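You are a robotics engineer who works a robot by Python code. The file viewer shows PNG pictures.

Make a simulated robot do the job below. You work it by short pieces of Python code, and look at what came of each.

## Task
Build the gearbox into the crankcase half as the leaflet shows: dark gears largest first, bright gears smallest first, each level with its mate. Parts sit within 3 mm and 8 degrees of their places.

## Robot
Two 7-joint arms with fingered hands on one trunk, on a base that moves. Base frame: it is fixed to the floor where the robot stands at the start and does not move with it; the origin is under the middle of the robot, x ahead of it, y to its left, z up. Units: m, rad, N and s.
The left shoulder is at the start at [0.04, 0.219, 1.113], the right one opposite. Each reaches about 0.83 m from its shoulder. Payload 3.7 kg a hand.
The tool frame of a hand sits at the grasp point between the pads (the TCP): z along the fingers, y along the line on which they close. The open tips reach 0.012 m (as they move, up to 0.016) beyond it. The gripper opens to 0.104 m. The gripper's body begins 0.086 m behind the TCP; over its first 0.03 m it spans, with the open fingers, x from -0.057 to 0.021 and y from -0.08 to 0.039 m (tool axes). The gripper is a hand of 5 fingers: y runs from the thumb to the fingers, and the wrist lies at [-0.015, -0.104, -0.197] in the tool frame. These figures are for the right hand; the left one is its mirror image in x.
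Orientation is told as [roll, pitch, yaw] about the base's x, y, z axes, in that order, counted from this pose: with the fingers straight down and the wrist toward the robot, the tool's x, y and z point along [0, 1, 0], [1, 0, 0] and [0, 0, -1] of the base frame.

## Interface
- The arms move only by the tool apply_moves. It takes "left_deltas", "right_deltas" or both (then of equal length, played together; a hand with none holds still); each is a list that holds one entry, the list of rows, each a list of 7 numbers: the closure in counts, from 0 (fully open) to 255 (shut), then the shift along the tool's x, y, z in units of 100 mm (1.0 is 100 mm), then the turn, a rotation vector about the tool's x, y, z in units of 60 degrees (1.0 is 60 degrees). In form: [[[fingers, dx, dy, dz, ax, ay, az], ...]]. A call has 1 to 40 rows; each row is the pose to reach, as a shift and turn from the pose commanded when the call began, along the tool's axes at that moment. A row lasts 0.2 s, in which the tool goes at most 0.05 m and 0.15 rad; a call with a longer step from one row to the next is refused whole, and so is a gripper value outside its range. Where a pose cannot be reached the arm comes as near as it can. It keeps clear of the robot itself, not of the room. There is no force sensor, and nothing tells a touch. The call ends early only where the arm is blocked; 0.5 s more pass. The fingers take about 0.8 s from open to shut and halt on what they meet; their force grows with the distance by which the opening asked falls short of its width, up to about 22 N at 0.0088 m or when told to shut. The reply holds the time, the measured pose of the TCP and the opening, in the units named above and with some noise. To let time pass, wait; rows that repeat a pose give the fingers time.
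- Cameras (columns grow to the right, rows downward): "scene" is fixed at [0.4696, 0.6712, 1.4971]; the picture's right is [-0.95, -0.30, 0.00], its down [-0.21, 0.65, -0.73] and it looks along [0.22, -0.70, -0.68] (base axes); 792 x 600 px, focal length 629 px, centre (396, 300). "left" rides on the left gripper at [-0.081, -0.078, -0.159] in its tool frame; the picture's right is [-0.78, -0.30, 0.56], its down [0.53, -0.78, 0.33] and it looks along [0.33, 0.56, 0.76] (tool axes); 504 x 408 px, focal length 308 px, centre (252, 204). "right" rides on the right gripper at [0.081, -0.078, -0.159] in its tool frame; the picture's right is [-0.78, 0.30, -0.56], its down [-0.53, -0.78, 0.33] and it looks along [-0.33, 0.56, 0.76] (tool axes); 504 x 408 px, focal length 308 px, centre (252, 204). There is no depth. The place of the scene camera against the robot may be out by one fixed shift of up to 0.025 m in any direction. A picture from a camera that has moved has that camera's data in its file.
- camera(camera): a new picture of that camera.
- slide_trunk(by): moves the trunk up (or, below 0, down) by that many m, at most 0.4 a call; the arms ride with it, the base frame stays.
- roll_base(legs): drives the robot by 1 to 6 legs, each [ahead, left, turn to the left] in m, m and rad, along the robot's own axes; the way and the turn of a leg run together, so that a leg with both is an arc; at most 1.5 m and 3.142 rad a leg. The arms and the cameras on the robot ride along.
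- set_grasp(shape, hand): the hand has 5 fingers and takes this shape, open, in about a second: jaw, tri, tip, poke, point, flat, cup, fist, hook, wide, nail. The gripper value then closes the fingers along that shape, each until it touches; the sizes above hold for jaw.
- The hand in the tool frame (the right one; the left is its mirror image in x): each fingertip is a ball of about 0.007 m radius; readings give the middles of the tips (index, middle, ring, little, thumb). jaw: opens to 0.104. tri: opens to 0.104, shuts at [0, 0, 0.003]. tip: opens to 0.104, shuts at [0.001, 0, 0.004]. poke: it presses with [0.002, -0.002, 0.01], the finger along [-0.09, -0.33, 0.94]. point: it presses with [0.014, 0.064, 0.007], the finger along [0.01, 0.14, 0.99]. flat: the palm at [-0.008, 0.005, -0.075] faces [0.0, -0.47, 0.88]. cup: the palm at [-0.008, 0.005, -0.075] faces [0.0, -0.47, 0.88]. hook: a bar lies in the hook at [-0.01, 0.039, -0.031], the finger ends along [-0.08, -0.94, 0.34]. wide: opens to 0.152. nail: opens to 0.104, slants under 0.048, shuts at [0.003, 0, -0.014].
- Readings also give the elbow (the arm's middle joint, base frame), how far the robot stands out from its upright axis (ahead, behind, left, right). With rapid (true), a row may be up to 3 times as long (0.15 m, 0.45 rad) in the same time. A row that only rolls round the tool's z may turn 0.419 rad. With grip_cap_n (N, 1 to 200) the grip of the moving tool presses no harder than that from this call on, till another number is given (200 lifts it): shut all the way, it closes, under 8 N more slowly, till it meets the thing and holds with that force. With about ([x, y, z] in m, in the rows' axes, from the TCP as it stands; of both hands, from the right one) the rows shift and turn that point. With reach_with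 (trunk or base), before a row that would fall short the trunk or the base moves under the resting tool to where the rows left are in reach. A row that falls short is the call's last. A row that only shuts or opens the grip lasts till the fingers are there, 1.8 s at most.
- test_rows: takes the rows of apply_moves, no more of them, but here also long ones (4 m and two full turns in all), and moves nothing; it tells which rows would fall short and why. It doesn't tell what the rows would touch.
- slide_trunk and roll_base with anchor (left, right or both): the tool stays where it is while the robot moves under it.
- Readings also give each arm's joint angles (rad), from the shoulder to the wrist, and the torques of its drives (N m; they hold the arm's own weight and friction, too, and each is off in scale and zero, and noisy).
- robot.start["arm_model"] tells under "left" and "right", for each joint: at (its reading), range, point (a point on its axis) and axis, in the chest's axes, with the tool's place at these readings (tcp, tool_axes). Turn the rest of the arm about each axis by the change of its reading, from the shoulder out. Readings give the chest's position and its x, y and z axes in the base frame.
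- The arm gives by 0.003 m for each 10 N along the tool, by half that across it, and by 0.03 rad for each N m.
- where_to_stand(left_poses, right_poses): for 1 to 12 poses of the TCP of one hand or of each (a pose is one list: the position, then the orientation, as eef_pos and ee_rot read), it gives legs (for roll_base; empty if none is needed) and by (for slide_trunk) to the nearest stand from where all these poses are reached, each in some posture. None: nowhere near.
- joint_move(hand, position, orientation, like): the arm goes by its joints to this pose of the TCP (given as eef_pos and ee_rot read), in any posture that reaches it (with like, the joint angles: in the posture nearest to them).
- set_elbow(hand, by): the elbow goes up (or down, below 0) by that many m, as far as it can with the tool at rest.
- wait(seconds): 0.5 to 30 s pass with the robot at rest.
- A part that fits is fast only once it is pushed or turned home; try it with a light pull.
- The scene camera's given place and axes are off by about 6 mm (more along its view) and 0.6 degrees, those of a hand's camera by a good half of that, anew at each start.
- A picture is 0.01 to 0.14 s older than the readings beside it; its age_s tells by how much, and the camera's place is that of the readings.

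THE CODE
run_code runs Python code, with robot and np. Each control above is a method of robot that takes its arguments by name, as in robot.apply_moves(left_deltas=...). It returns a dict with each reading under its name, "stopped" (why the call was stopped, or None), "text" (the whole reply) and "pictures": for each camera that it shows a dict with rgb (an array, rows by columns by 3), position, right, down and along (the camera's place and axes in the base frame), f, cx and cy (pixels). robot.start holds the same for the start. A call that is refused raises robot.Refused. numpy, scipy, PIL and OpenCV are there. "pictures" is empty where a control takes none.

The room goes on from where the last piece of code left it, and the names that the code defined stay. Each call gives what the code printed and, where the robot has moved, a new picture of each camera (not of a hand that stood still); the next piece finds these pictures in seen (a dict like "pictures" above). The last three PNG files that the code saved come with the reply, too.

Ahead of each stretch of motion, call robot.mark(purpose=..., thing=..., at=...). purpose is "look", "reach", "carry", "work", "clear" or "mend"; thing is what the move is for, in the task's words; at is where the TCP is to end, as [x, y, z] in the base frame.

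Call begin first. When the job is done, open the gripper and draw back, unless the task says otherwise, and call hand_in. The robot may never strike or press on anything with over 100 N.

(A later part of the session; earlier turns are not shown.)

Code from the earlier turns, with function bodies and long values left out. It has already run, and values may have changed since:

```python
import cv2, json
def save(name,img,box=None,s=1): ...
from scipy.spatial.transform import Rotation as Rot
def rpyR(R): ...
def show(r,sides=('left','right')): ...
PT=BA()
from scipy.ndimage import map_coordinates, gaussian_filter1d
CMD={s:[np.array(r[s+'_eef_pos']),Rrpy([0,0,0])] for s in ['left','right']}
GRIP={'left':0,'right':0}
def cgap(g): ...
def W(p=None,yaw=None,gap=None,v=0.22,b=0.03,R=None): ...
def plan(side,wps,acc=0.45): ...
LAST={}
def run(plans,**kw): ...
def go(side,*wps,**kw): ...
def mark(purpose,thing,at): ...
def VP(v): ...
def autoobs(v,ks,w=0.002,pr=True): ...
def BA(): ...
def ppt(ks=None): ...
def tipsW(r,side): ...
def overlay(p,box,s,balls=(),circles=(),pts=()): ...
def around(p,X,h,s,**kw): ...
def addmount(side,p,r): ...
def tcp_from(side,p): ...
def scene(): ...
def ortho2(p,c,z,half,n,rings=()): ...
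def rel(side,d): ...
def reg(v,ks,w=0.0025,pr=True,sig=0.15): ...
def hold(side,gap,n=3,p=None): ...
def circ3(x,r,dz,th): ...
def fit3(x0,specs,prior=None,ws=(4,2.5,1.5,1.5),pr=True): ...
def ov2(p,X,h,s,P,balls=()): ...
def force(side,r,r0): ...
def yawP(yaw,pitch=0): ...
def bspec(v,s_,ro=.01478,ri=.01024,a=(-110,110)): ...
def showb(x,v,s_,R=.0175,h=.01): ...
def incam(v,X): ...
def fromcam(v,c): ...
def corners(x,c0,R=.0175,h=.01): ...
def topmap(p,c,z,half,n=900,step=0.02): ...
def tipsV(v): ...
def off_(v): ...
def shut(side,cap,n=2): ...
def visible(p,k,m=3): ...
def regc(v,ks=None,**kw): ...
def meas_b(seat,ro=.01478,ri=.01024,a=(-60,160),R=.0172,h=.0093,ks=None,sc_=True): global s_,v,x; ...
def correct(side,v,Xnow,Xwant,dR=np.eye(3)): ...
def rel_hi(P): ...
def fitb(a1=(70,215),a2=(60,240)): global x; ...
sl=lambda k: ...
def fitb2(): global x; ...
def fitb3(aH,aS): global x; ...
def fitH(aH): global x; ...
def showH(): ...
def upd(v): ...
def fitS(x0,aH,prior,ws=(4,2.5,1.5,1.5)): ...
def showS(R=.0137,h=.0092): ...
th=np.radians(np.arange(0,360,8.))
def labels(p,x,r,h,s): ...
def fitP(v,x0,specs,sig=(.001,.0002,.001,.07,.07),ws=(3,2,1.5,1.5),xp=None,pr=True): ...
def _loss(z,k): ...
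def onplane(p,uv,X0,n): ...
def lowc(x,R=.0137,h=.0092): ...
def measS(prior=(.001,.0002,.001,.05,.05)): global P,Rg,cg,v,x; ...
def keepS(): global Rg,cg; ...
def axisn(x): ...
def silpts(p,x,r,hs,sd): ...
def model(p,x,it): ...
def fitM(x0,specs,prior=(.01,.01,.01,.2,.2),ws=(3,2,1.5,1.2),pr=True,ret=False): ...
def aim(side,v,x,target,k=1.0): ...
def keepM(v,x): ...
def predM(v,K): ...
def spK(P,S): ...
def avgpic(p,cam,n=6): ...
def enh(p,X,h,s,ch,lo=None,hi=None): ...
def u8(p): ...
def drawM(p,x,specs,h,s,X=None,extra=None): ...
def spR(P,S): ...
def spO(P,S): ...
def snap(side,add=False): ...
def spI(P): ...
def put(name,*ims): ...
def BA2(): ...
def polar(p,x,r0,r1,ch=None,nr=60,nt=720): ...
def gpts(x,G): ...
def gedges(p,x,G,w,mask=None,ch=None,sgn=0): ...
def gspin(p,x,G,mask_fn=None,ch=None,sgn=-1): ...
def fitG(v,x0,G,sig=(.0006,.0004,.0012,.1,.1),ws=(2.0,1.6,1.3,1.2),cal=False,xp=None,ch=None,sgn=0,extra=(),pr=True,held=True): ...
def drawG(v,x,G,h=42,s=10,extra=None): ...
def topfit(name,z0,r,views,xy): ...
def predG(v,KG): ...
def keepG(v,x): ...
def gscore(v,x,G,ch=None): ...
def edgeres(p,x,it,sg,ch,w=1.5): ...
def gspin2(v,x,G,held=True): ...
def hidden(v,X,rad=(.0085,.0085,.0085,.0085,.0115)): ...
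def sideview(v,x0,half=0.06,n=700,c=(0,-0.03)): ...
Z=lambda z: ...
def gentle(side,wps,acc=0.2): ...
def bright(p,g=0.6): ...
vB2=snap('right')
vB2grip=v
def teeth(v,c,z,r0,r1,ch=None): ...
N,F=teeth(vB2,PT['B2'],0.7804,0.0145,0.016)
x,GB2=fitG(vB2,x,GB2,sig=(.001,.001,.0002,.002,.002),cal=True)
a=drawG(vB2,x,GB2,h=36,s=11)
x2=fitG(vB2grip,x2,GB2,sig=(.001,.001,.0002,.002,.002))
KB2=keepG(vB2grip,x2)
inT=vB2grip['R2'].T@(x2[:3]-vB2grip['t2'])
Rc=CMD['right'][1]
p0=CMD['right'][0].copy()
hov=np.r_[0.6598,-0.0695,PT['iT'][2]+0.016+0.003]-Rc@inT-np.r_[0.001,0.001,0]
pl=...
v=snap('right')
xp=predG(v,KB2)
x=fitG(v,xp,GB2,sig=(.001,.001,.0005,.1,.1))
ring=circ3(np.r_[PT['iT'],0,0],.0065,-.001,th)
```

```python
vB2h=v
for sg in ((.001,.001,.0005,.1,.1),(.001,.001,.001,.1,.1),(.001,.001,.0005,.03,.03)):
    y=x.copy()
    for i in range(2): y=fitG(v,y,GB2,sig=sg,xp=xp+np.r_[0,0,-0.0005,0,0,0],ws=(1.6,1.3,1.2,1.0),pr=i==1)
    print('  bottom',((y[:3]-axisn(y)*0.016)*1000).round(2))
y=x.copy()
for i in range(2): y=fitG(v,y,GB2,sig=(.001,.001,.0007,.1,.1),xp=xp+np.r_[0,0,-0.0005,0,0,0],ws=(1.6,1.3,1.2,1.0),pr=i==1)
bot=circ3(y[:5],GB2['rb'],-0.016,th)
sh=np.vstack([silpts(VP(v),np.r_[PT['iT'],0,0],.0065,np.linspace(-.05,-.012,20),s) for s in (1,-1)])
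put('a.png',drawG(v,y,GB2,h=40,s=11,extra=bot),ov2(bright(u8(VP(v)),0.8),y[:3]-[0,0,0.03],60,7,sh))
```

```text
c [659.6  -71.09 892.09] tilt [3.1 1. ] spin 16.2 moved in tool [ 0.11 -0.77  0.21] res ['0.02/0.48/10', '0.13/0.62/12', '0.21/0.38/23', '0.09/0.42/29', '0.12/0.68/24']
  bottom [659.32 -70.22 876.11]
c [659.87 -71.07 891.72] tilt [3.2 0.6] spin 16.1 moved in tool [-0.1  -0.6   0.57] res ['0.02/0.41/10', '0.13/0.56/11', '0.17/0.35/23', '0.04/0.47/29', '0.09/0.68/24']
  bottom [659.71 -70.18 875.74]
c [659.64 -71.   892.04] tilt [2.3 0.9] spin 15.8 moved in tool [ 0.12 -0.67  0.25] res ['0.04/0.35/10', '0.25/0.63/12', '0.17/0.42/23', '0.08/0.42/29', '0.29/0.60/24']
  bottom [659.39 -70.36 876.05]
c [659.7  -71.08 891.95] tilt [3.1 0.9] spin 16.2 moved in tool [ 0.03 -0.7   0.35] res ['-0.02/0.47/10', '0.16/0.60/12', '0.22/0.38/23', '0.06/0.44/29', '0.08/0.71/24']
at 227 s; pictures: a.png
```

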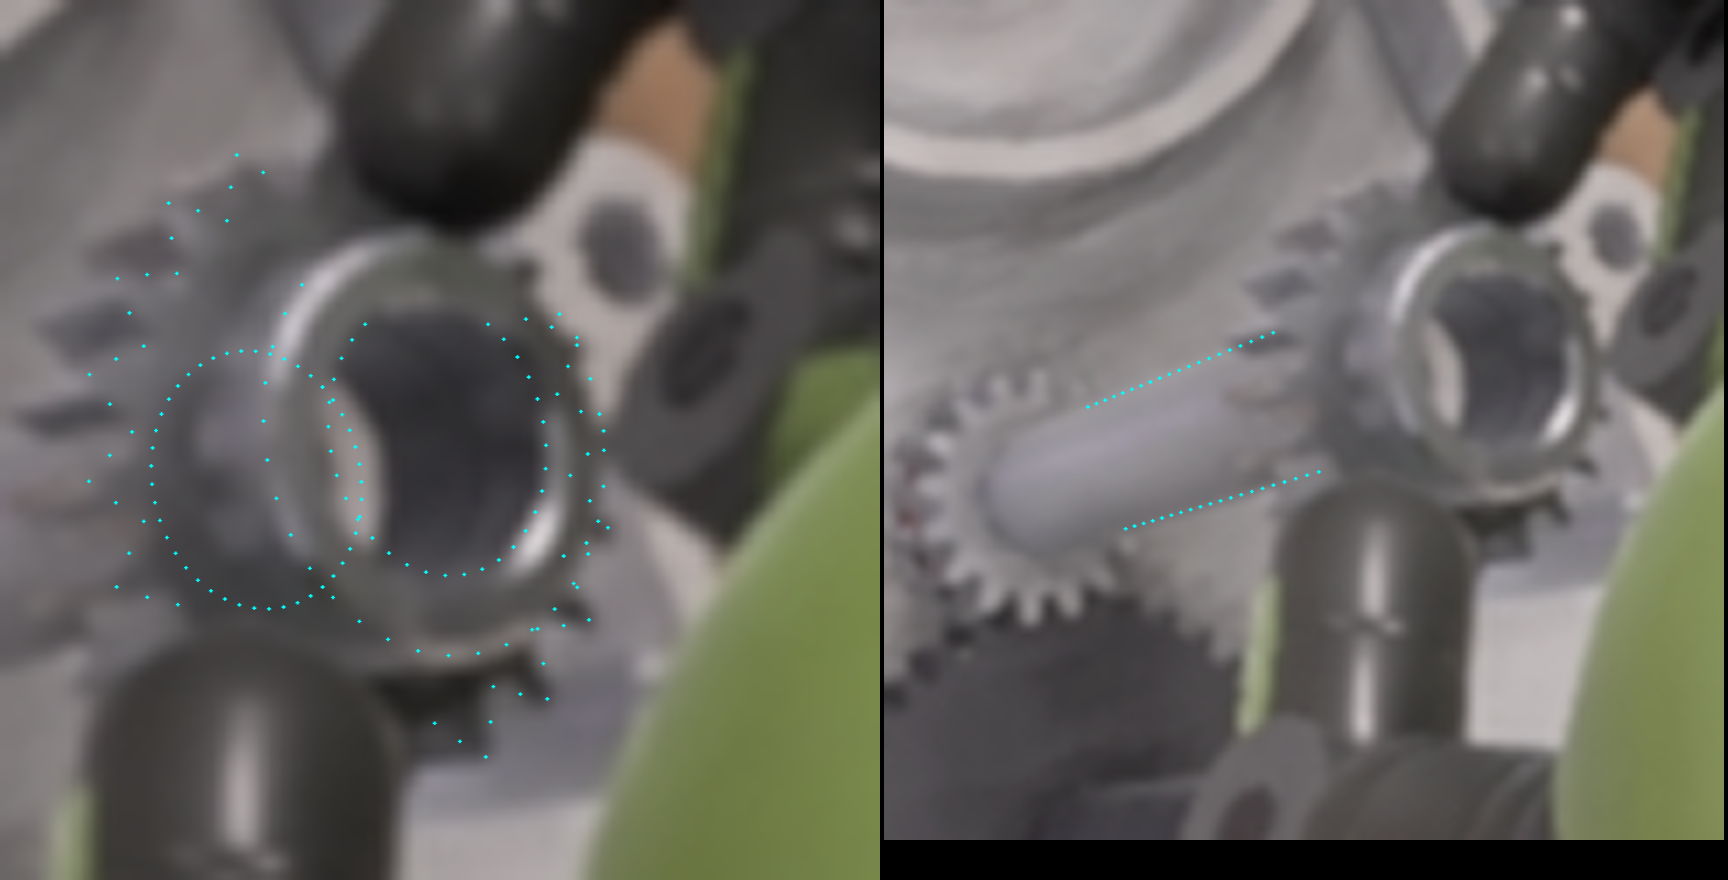

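```python
xh=np.r_[PT['B2'],0,0,np.radians(-2.1)]
ims=[]
for vv,xx in ((vB2,xh),(vB2grip,x2),(v,y)):
    bot=circ3(xx[:5],GB2['rb'],-0.016,th[::2]);top=circ3(xx[:5],GB2['rb'],0,th[::2])
    ims.append(ov2(bright(u8(VP(vv)),0.7),xx[:3],18,16,np.vstack([bot,top])))
put('a.png',*ims)
```

```text
at 227 s; pictures: a.png
```

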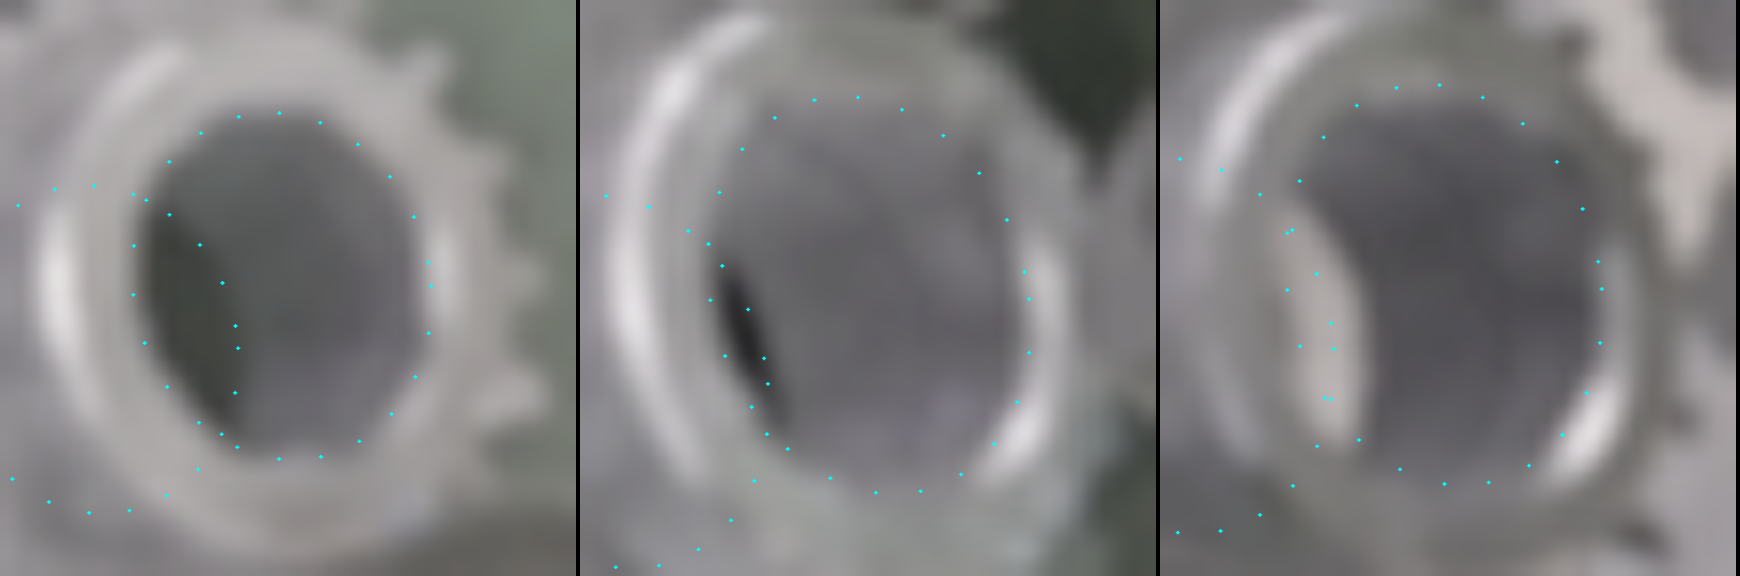

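```python
def borefit(v,x0,G,L,xp=None,sig=(.001,.001,.0006,.1,.1),half=32,sg=-1,hubarc=None,pr=True):
    p=VP(v);d=x0[:3]-p['position'];a=np.degrees(np.arctan2(d[1],d[0]))
    specs=[(p,G['rb'],-L,sg,None,(a-half,a+half)),(p,G['rb'],0,sg,None,(a+180-half,a+180+half)),(p,G['rb'],0,0,None,[(a+45,a+135),(a-135,a-45)])]
    if hubarc is not None: specs.append((p,G['rh'],0,0,None,[(a+u,a+w) for u,w in hubarc]))
    return fitP(v,x0[:5],specs,sig=sig,ws=(1.8,1.5,1.2,1.2),xp=None if xp is None else xp[:5],pr=pr)
for L in (0.0145,0.015,0.0155):
    print(L);borefit(vB2,xh,GB2,L,sg=1,half=45);borefit(vB2grip,x2,GB2,L,sg=1,half=25)
    y0=y.copy();y0[3:5]=np.radians([3.2,-2])
    z=borefit(v,y0,GB2,L,hubarc=[(10,70),(-110,-60)]);print('   bottom',((z[:3]-axisn(z)*0.016)*1000).round(2))
y1=y.copy();y1[3:5]=np.radians([3.2,-2]);y1=fitG(v,y1,GB2,sig=(.001,.001,.0005,.002,.002));print('   bottom',((y1[:3]-axisn(y1)*0.016)*1000).round(2))
put('a.png',drawG(v,y1,GB2,h=36,s=11,extra=circ3(y1[:5],GB2['rb'],-0.015,th)),drawG(v,np.r_[z,y[5]],GB2,h=36,s=11,extra=circ3(z[:5],GB2['rb'],-0.015,th)))
```

```text
0.0145
c [ 576.46 -401.21  787.21] tilt deg [-1.   1.7] moved in tool [ 0.09  0.04 -0.1 ] med px 0.12
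c [ 577.29 -400.94  787.07] tilt deg [-3.3  1.5] moved in tool [0.15 0.03 0.01] med px 0.30
c [659.42 -71.36 891.88] tilt deg [ 3.4 -0.8] moved in tool [ 0.07 -0.39  0.07] med px 0.30
   bottom [659.64 -70.4  875.91]
0.015
c [ 576.5 -401.2  787.2] tilt deg [-0.9  0.9] moved in tool [ 0.05  0.08 -0.09] med px 0.12
c [ 577.35 -400.92  787.06] tilt deg [-3.1  0.6] moved in tool [0.12 0.09 0.02] med px 0.35
c [659.47 -71.35 891.84] tilt deg [ 3.5 -1.7] moved in tool [ 0.04 -0.35  0.11] med px 0.27
   bottom [659.94 -70.38 875.88]
0.0155
c [ 576.55 -401.19  787.19] tilt deg [-0.8  0.2] moved in tool [ 0.02  0.12 -0.08] med px 0.12
c [ 577.41 -400.89  787.05] tilt deg [-2.8 -0.2] moved in tool [0.09 0.15 0.03] med px 0.36
c [659.51 -71.36 891.8 ] tilt deg [ 3.7 -2.6] moved in tool [-0.01 -0.34  0.15] med px 0.30
   bottom [660.25 -70.34 875.84]
c [659.8  -71.08 891.62] tilt [ 3.2 -2. ] spin 15.4 moved in tool [-0.08  0.06  0.33] res ['0.36/0.48/9', '0.30/0.87/12', '0.28/0.39/24', '-0.06/0.39/30', '0.48/0.81/24']
   bottom [660.35 -70.18 875.65]
at 227 s; pictures: a.png
```

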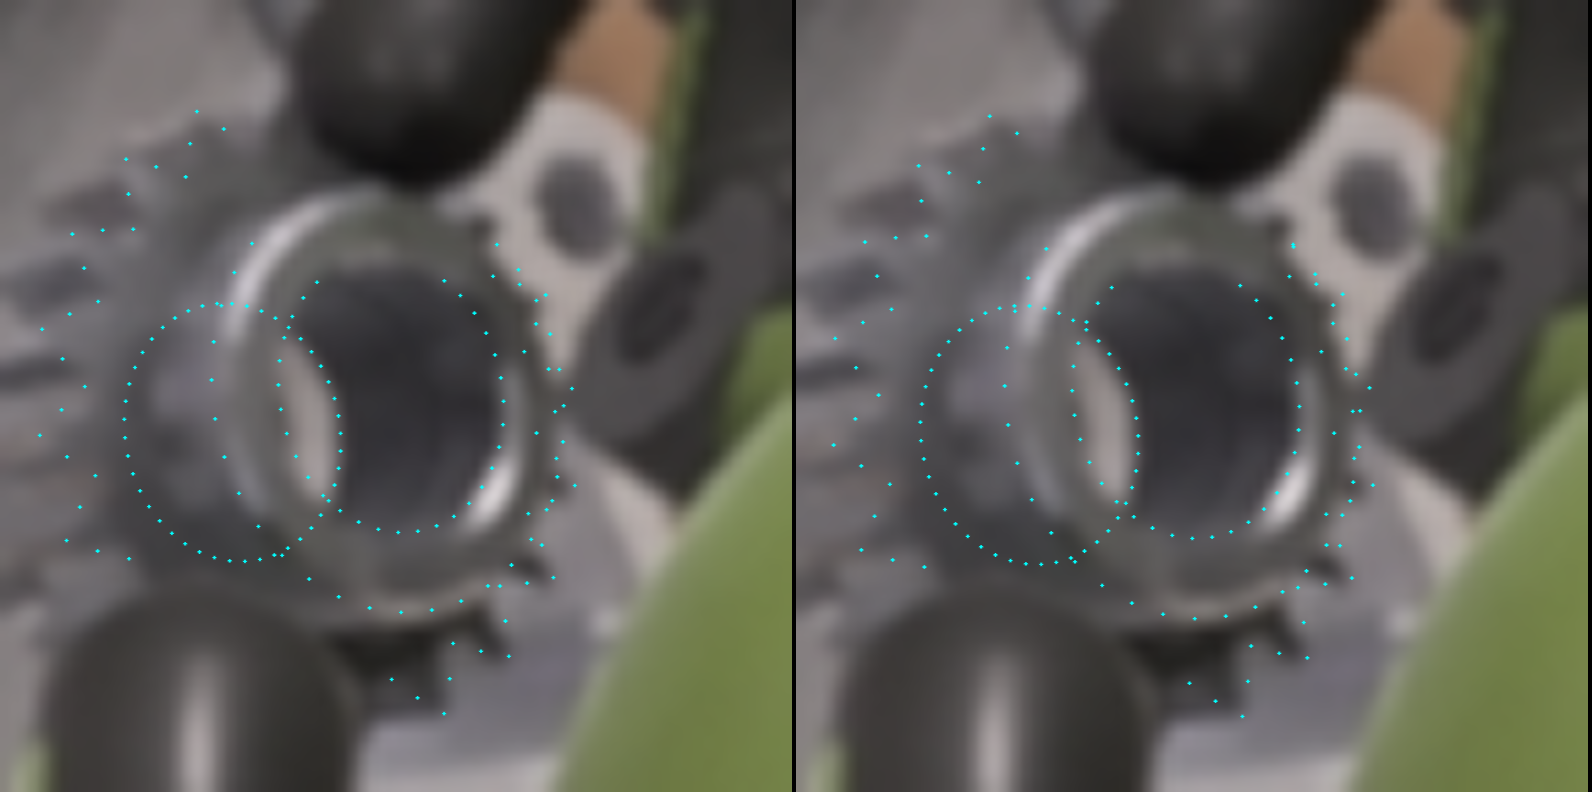

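```python
xb=np.r_[0.66025,-0.0703,0.8758,np.radians([4.0,-2.5])]
iTn=np.r_[0.6598,-0.0696,0.8736]
pa,Ra=aim('right',v,xb,iTn+[0,0,0.0015])
print(pa,np.degrees(rpyR(Ra)))
mark('carry','smallest bright gear',pa-[0,0,0.0095])
free=LAST['r']
p0,Rc=CMD['right']
Rm=Rot.from_rotvec(Rot.from_matrix(Ra@Rc.T).as_rotvec()*0.6).as_matrix()@Rc
rows=[(p0+(pa-p0)*0.6,Rm,255),(pa,Ra,255)]+[(pa-[0,0,z],Ra,255) for z in (0.0015,0.0035,0.0065,0.0095)]
r=run({'right':rows})
print(force('right',r,free).round(1))
v=snap('right');v['p']=avgpic(v['p'],'right',4);regc(v,['dnear','f','crank','c','e','d'])
KB2b=keepG(vB2h,np.r_[z,y[5]])
xp=predG(v,KB2b);print((xp[:3]*1000).round(2),np.degrees(xp[3:]).round(1))
put('a.png',drawG(v,xp,GB2,h=40,s=10,extra=circ3(np.r_[iTn,0,0],.0055,0,th)),around(u8(VP(v)),xp[:3],40,10))
```

```text
[ 0.65844837 -0.07122873  0.86936926] [-0.24698235  4.71053471 54.98984152]
right t 228.7 rows 6 pos [658.2 -72.3 861.1] err [-0.2 -1.1  1.2] rot [-0.2  4.6 55.1] gap 0.0231 q [ 1.7   0.53 -1.89  1.87  1.32 -0.78  0.5 ]
   tips [[1.7, 17.1, -12.9], [-8.2, -4.0, -53.1], [-24.3, -5.2, -61.4], [-37.0, -7.4, -67.7], [1.3, -21.4, -14.0]]
[-0.3  0.3  0.5]
right tcp(cam) [662.03 -71.57 860.05] -cmd [ 3.58 -0.34  0.18] rot [-0.29  4.54 55.01]
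reg ['dnear', 'f', 'crank', 'c', 'e', 'd'] res px [-0.   -0.01  0.05  0.09  0.1   0.09 -0.03 -0.   -0.22 -0.2   0.05  0.01] 
  tcp [660.61 -71.13 860.26] -cmd [2.16 0.1  0.39] [-0.17  4.56 55.09]
[660.59 -69.46 881.85] [-0.1 -0.3 16.2]
at 229 s; pictures: scene, right, a.png
```

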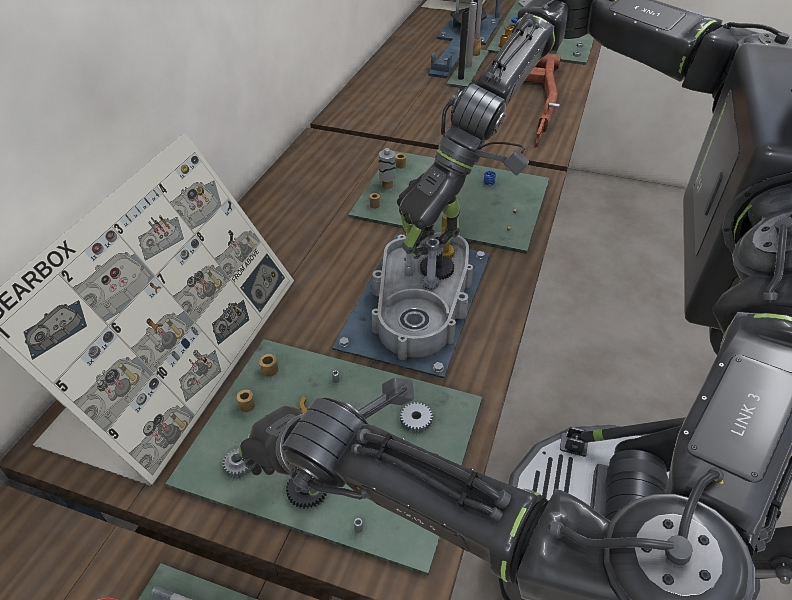

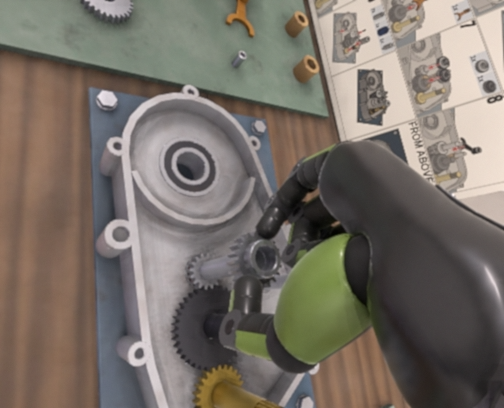

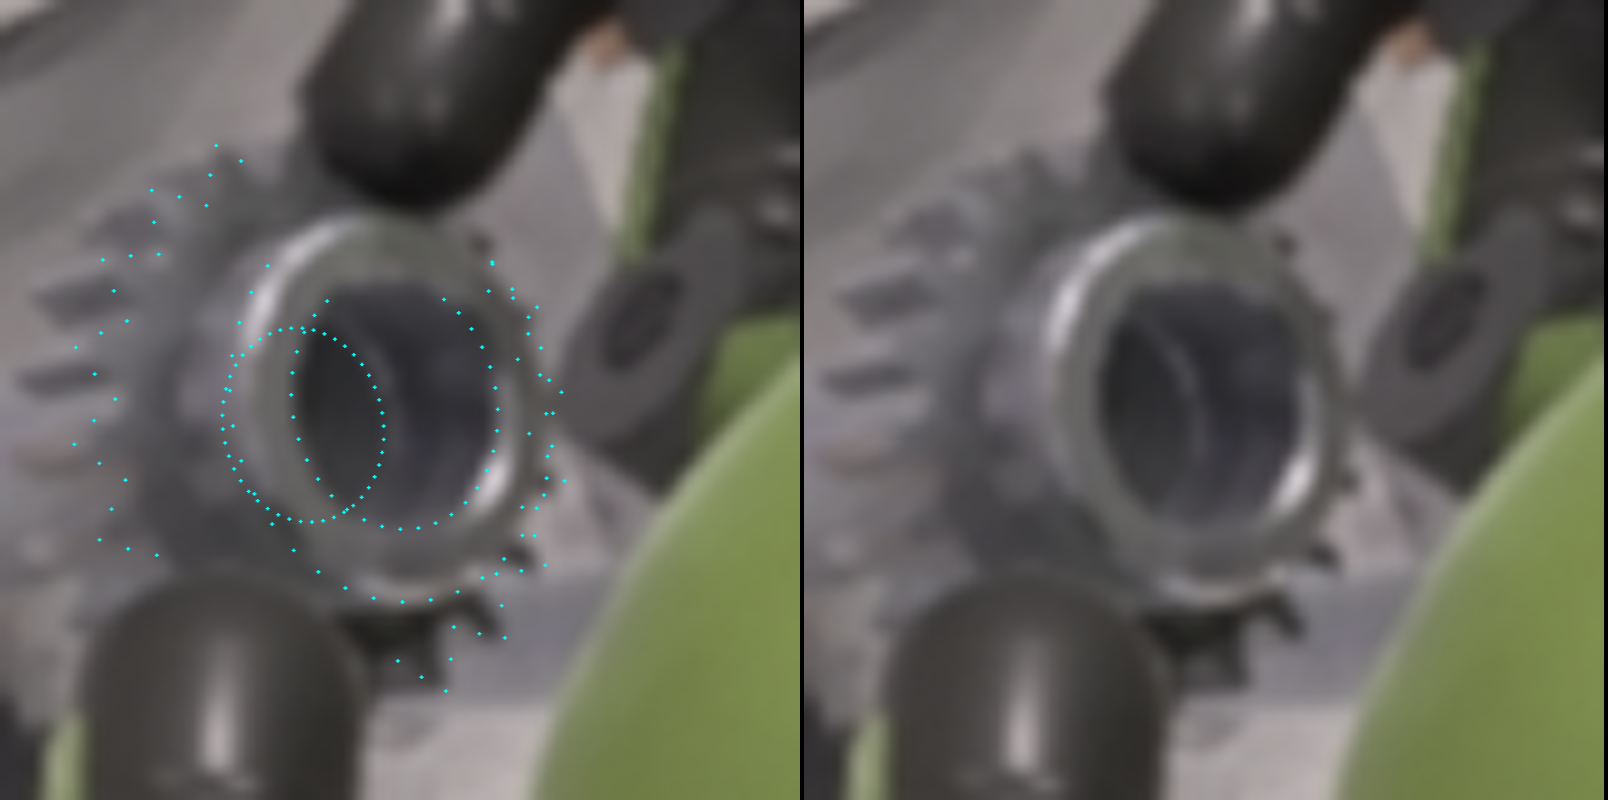

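```python
p0,Rc=CMD['right'];p0=p0.copy()
pr_=p0+[-0.0004,0,-0.004]
mark('clear','smallest bright gear',pr_+[0,0,0.04])
g=cgap(0.038)
rows=[(p0+[-0.0002,0,-0.002],Rc,255),(pr_,Rc,255),(pr_,Rc,g)]+[(pr_+[0,0,z],Rc,g) for z in (0.003,0.015,0.03,0.04)]
r=run({'right':rows})
v=snap('right');v['p']=avgpic(v['p'],'right',4);regc(v,['dnear','f','crank','c','e','d']);vB2done=v
for z in (0.818,0.820,0.822):
    x=np.r_[0.6603,-0.0694,z,0,0,0];x[5]=gspin2(v,x,GB2);xx=fitG(v,x,GB2,sig=(.001,.001,.004,.01,.01),held=False)
save('b.png',u8(v['p'])['rgb'],None,2)
put('a.png',drawG(v,xx,GB2,h=40,s=10),around(u8(VP(v)),xx[:3],40,10))
```

```text
right t 231.0 rows 7 pos [657.8 -70.9 897.1] err [-0.2  0.3  1.2] rot [-0.3  4.8 55.1] gap 0.038 q [ 1.76  0.54 -1.86  1.89  1.41 -0.82  0.48]
   tips [[0.7, 25.6, -13.2], [-8.2, -2.7, -48.6], [-24.6, -6.6, -55.0], [-35.8, -8.3, -61.5], [2.0, -26.7, -15.6]]
right tcp(cam) [658.69 -71.92 896.2 ] -cmd [ 0.64 -0.69  0.33] rot [-0.19  4.73 55.04]
reg ['dnear', 'f', 'crank', 'c', 'e', 'd'] res px [-0.04 -0.   -0.06  0.15  0.08 -0.08  0.04 -0.03  0.01  0.03 -0.02 -0.06] 
  tcp [659.29 -71.37 895.79] -cmd [ 1.24 -0.14 -0.08] [-0.18  4.69 54.97]
c [660.34 -69.25 819.  ] tilt [-0.1 -0.2] spin 8.2 moved in tool [ 0.06  0.07 -1.01] res ['0.12/0.14/16', '-0.07/0.25/17', '0.01/0.12/36', '0.30/0.47/24', '-0.07/0.27/26']
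c [660.2  -69.24 819.36] tilt [-0.1 -0.1] spin 8.2 moved in tool [0.17 0.12 0.63] res ['0.18/0.18/16', '-0.06/0.24/17', '0.00/0.12/36', '0.31/0.48/24', '-0.07/0.27/26']
c [660.07 -69.25 819.68] tilt [-0.1 -0.1] spin 8.2 moved in tool [0.28 0.18 2.31] res ['0.18/0.18/16', '-0.06/0.29/17', '0.00/0.12/36', '0.43/0.54/24', '-0.07/0.24/26']
at 231 s; pictures: scene, right, b.png, a.png
```

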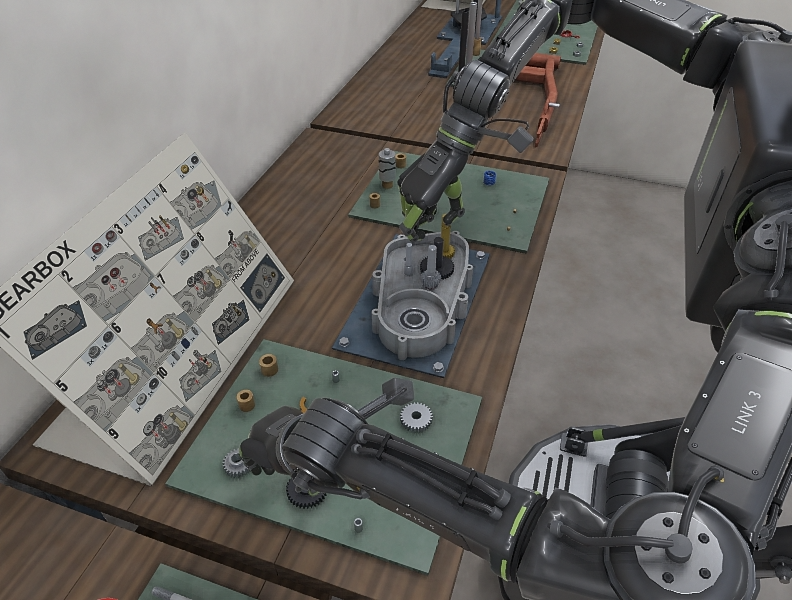

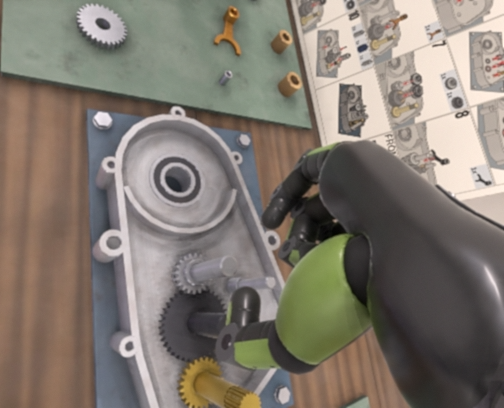

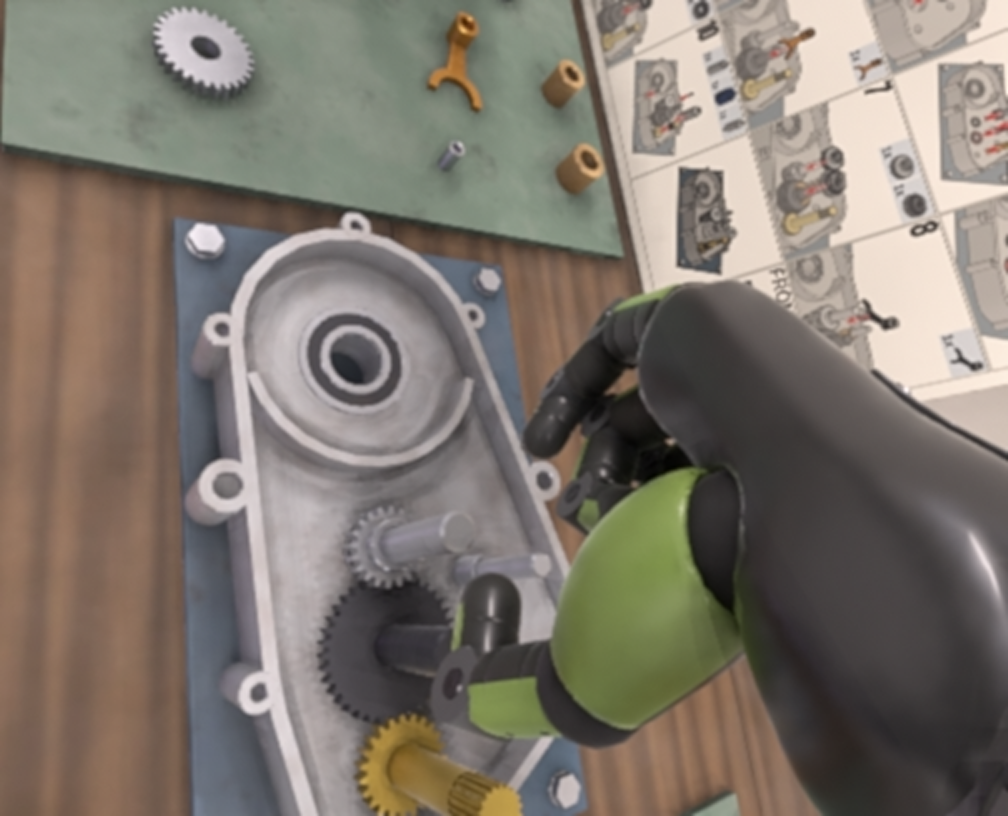

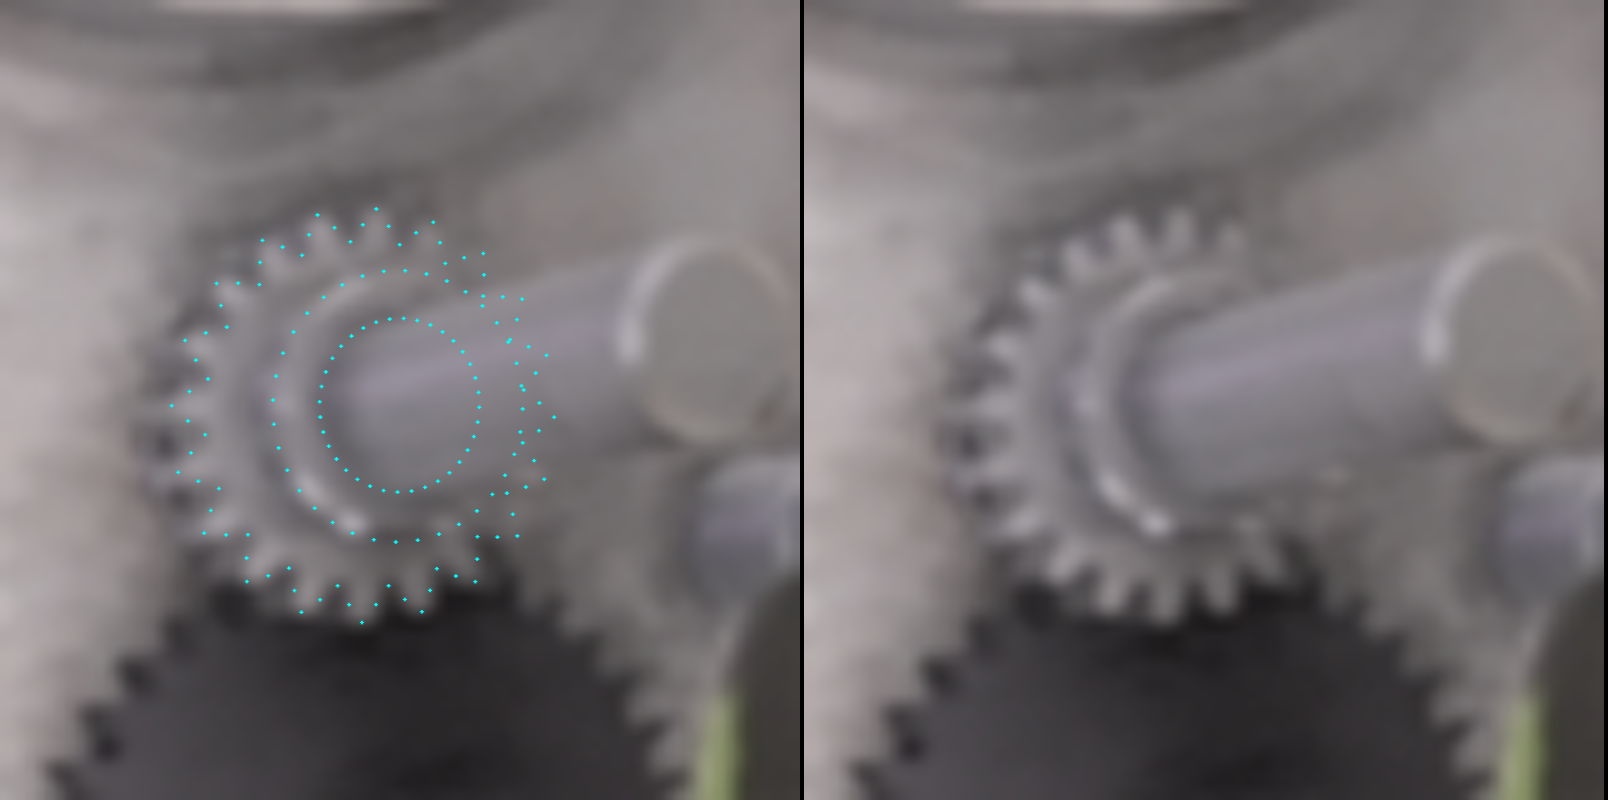

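```python
v=snap('left');v['p']=avgpic(v['p'],'left',6);regc(v,['B4','D2','e','f']);vD2=v
N,F=teeth(v,PT['D2'],0.7804,0.0237,0.0252)
GD2=dict(N=int(N),rt=0.00077*(N+2)-.0002,rr=0.00077*(N-2)+.0002,a=1.5,rb=0.0084,t=0.0093,hub=0.0067,rh=0.0123)
x=np.r_[PT['D2'],0,0,-np.angle(F)/N]
if gscore(v,x,GD2)<gscore(v,x+np.r_[0,0,0,0,0,np.pi/N],GD2): x[5]+=np.pi/N
x,GD2=fitG(v,x,GD2,sig=(.001,.001,.0002,.002,.002),cal=True);print(GD2);xD2=x
vb=dict(v);vb['p']=bright(v['p'],0.55)
put('a.png',drawG(vb,x,GD2,h=55,s=8),cv2.resize(bright(v['p'],0.8)['rgb'],None,fx=2,fy=2))
```

```text
left tcp(cam) [711.97 334.67 812.42] -cmd [-1.38  1.85  0.42] rot [ -0.1   -0.16 -31.81]
reg ['D2'] res px [-0.01 -0.01] 
  tcp [712.35 334.48 812.62] -cmd [-1.    1.67  0.62] [ -0.08  -0.2  -31.82]
[32 34 35] [6181. 3361. 1945.]
c [710.66 333.16 787.05] tilt [0. 0.] spin -1.3 moved in tool [-0.19  0.11 -0.  ] res ['-0.00/0.23/23', '-0.01/0.25/18', '0.01/0.51/52', '0.00/0.21/36', '-0.01/0.21/36']
{'N': 32, 'rt': np.float64(0.026185985576020962), 'rr': np.float64(0.023489856416386064), 'a': np.float64(1.2298930884960109), 'rb': np.float64(0.008681766876860744), 't': 0.0093, 'hub': 0.0067, 'rh': np.float64(0.012339872477887905)}
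at 231 s; pictures: a.png
```

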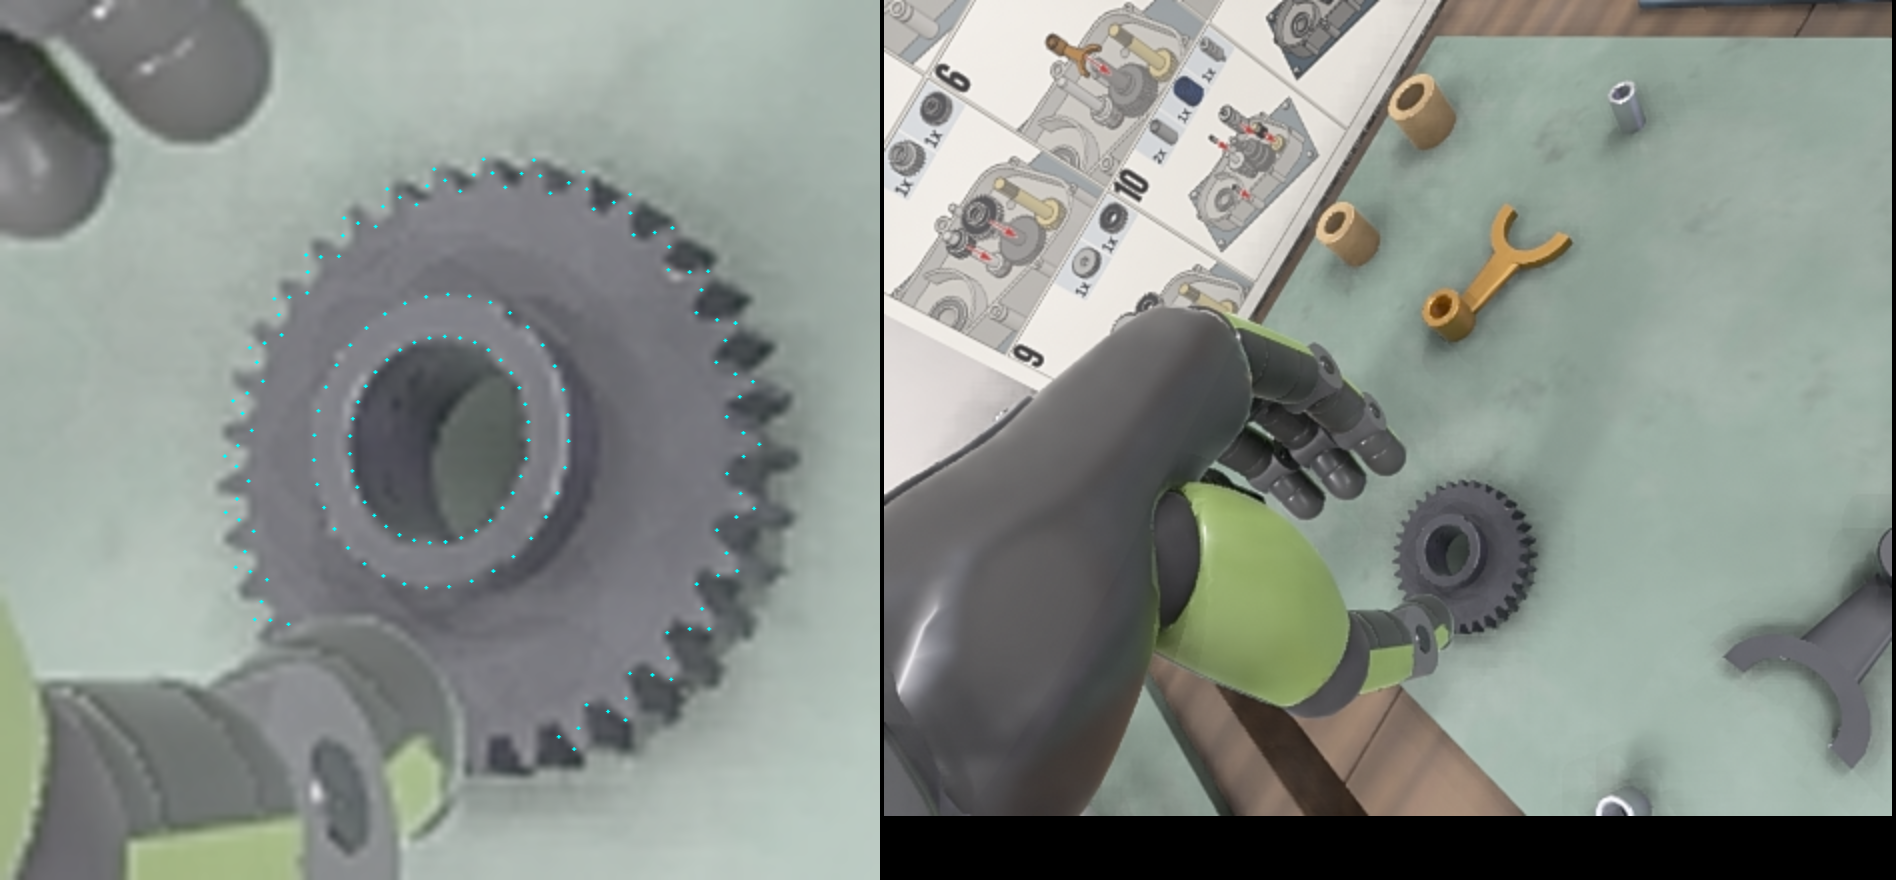

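```python
def bestspin(v,x,G,held=True,sig=(.0005,.0005,.0002,.002,.002),ch=None):
    out=[]
    for s in np.arange(8)/8*2*np.pi/G['N']:
        y=np.array(x,float);y[5]=s;y=fitG(v,y,G,sig=sig,ws=(1.3,1.2),pr=False,held=held,ch=ch);out.append((gscore(v,y,G,ch),y))
    print([round(o[0],1) for o in out]);return max(out,key=lambda o:o[0])[1]
GD2=dict(N=32,rt=0.0260,rr=0.0233,a=1.5,rb=0.0086,t=0.0093,hub=0.0067,rh=0.0123)
x=bestspin(v,np.r_[PT['D2'],0,0,0],GD2)
x,GD2=fitG(v,x,GD2,sig=(.001,.001,.0002,.002,.002),cal=True,ws=(1.3,1.2,1.2));print(GD2);xD2=x
put('a.png',drawG(vb,x,GD2,h=50,s=9))
```

```text
[np.float32(19.1), np.float32(18.5), np.float32(18.5), np.float32(18.7), np.float32(18.7), np.float32(18.6), np.float32(19.1), np.float32(19.1)]
c [710.63 333.18 787.1 ] tilt [ 0. -0.] spin -1.2 moved in tool [ 0.03  0.03 -0.01] res ['0.03/0.33/23', '0.02/0.24/16', '-0.01/0.49/52', '0.01/0.20/36', '0.00/0.21/36']
{'N': 32, 'rt': np.float64(0.02621436594952257), 'rr': np.float64(0.02345047334748486), 'a': np.float64(1.2314986115015103), 'rb': np.float64(0.008684004706660907), 't': 0.0093, 'hub': 0.0067, 'rh': np.float64(0.01234361300713818)}
at 231 s; pictures: a.png
```

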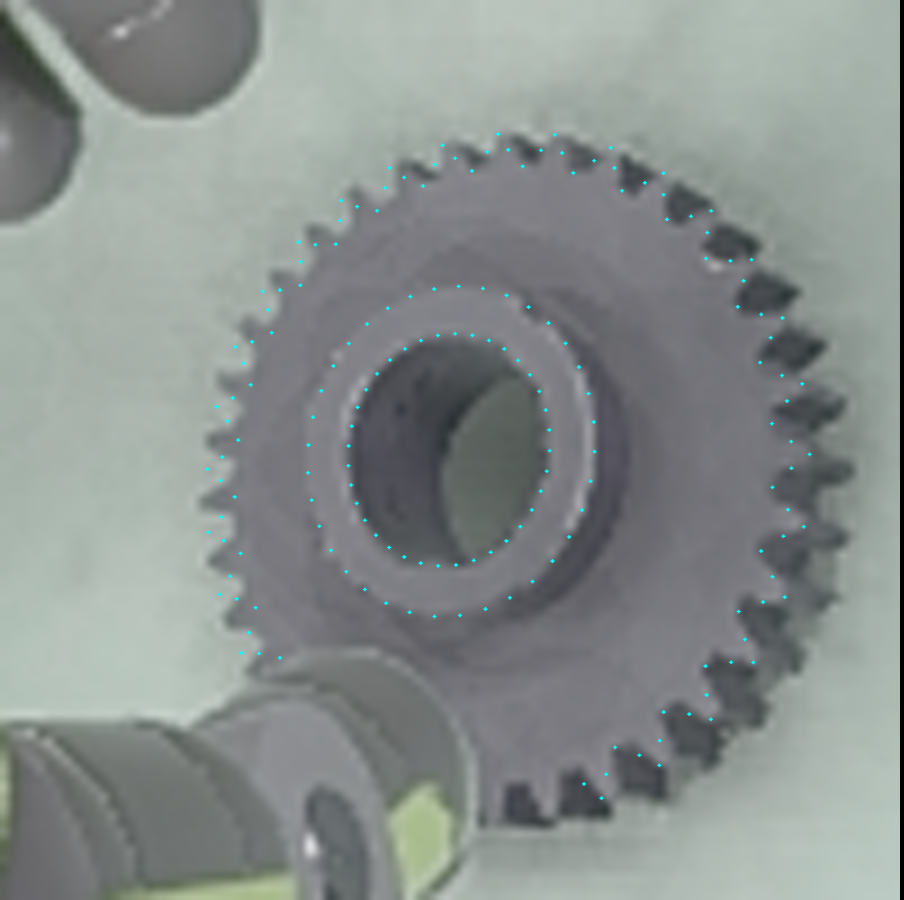

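```python
res=[]
for N in (31,33):
    G=dict(GD2);G['N']=N;G['a']=1.5
    x=bestspin(v,np.r_[PT['D2'],0,0,0],G);res.append((gscore(v,x,G),N,x,G))
_,N,x,G=max(res,key=lambda o:o[0])
x,GD2=fitG(v,x,G,sig=(.001,.001,.0002,.002,.002),cal=True,ws=(1.3,1.2,1.2));print(GD2);xD2=x
put('a.png',drawG(vb,x,GD2,h=50,s=9))
```

```text
[np.float32(17.1), np.float32(17.3), np.float32(17.0), np.float32(19.3), np.float32(19.0), np.float32(18.5), np.float32(18.2), np.float32(16.7)]
[np.float32(16.6), np.float32(16.6), np.float32(22.3), np.float32(22.2), np.float32(22.2), np.float32(22.2), np.float32(22.2), np.float32(16.6)]
c [710.78 333.32 787.12] tilt [ 0. -0.] spin 5.6 moved in tool [0.07 0.05 0.01] res ['0.06/0.18/27', '0.00/0.12/25', '0.01/0.12/53', '-0.06/0.18/36', '-0.03/0.27/32']
{'N': 33, 'rt': np.float64(0.026403699568693345), 'rr': np.float64(0.02367148739144008), 'a': np.float64(1.349157269483509), 'rb': np.float64(0.008669270866860803), 't': 0.0093, 'hub': 0.0067, 'rh': np.float64(0.012385398624293347)}
at 231 s; pictures: a.png
```

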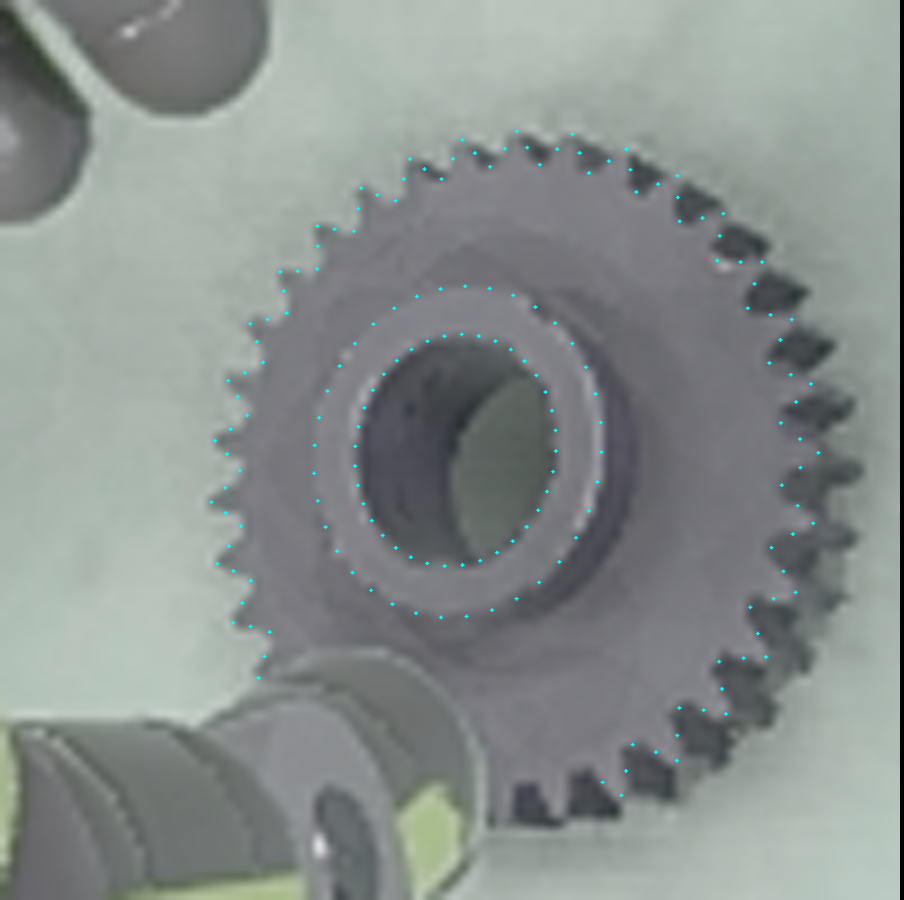

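```python
mark('reach','second dark gear',np.r_[xD2[:2],0.765])
r=robot.set_grasp(shape='nail',hand='left');LAST['r']=r;GRIP['left']=0;show(r,('left',))
RL=yawP(-32,-2)
offL=off_(vD2)
pL=np.r_[xD2[:2],0.776]-RL@np.r_[-0.001,0,0]*[1,1,0]-offL*[1,1,0]
hovD3=np.r_[PT['D3'][:2]+np.r_[0.0,-0.001],0.800]
plL=plan('left',[W(pL+[0,0,0.02],R=RL,gap=0.051,v=0.05,b=0.01),W(pL,v=0.04)])
plR=plan('right',[W(np.r_[0.70,-0.20,0.90],v=0.25,b=0.06),W(hovD3+[0,0,0.05],R=yawP(55,-2),gap=0.048,v=0.2,b=0.04),W(hovD3,v=0.1)])
print(len(plL),len(plR))
r=run({'left':plL,'right':plR})
v=snap('left');v['p']=avgpic(v['p'],'left',4);regc(v,['D2','e','f']);print((tipsV(v)*1000).round(1));vD2o=v
put('a.png',sideview(v,0.002,half=0.05,n=800))
```

```text
t 231.9 stopped None
left [0.7127 0.3344 0.8129] [ -0.06  -0.29 -31.8 ] gap 0.0962 nail q [ 0.94  1.26 -1.12  1.55  1.63 -0.8  -0.4 ]
   tips [[0.1, 58.7, 3.6], [9.5, -4.6, -43.3], [25.7, -8.2, -50.0], [36.8, -8.6, -56.8], [0.2, -58.2, 1.2]]
5 10
left t 234.5 rows 10 pos [712.2 333.9 776.9] err [-0.1  1.4  0.9] rot [  0.2  -1.9 -31.9] gap 0.0513 q [ 0.86  1.24 -1.13  1.51  1.66 -0.69 -0.48]
   tips [[-0.5, 32.9, -11.2], [8.7, -3.5, -46.5], [24.5, -6.5, -54.6], [36.7, -8.0, -62.2], [-0.1, -32.8, -11.7]]
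right t 234.5 rows 10 pos [ 737.9 -300.5  800. ] err [2.2 0.5 0. ] rot [ 0.1 -1.9 55.2] gap 0.0483 q [ 1.41  0.98 -1.74  1.51  1.92 -0.67 -0.66]
   tips [[0.7, 31.5, -14.3], [-8.2, -2.7, -48.6], [-24.6, -6.6, -55.0], [-35.8, -8.3, -61.5], [1.2, -32.3, -14.1]]
left tcp(cam) [710.35 334.34 776.68] -cmd [-1.96  1.84  0.68] rot [  0.18  -1.9  -31.79]
reg ['D2'] res px [-0.02 -0.01] 
  tcp [711.17 334.38 777.3 ] -cmd [-1.14  1.88  1.3 ] [  0.23  -1.97 -31.8 ]
[[738.5 316.8 789.6]
 [711.3 344.3 823.7]
 [716.8 359.4 831.7]
 [721.8 370.7 839.3]
 [682.9 351.7 787.9]]
at 234 s; pictures: scene, right, left, a.png
```

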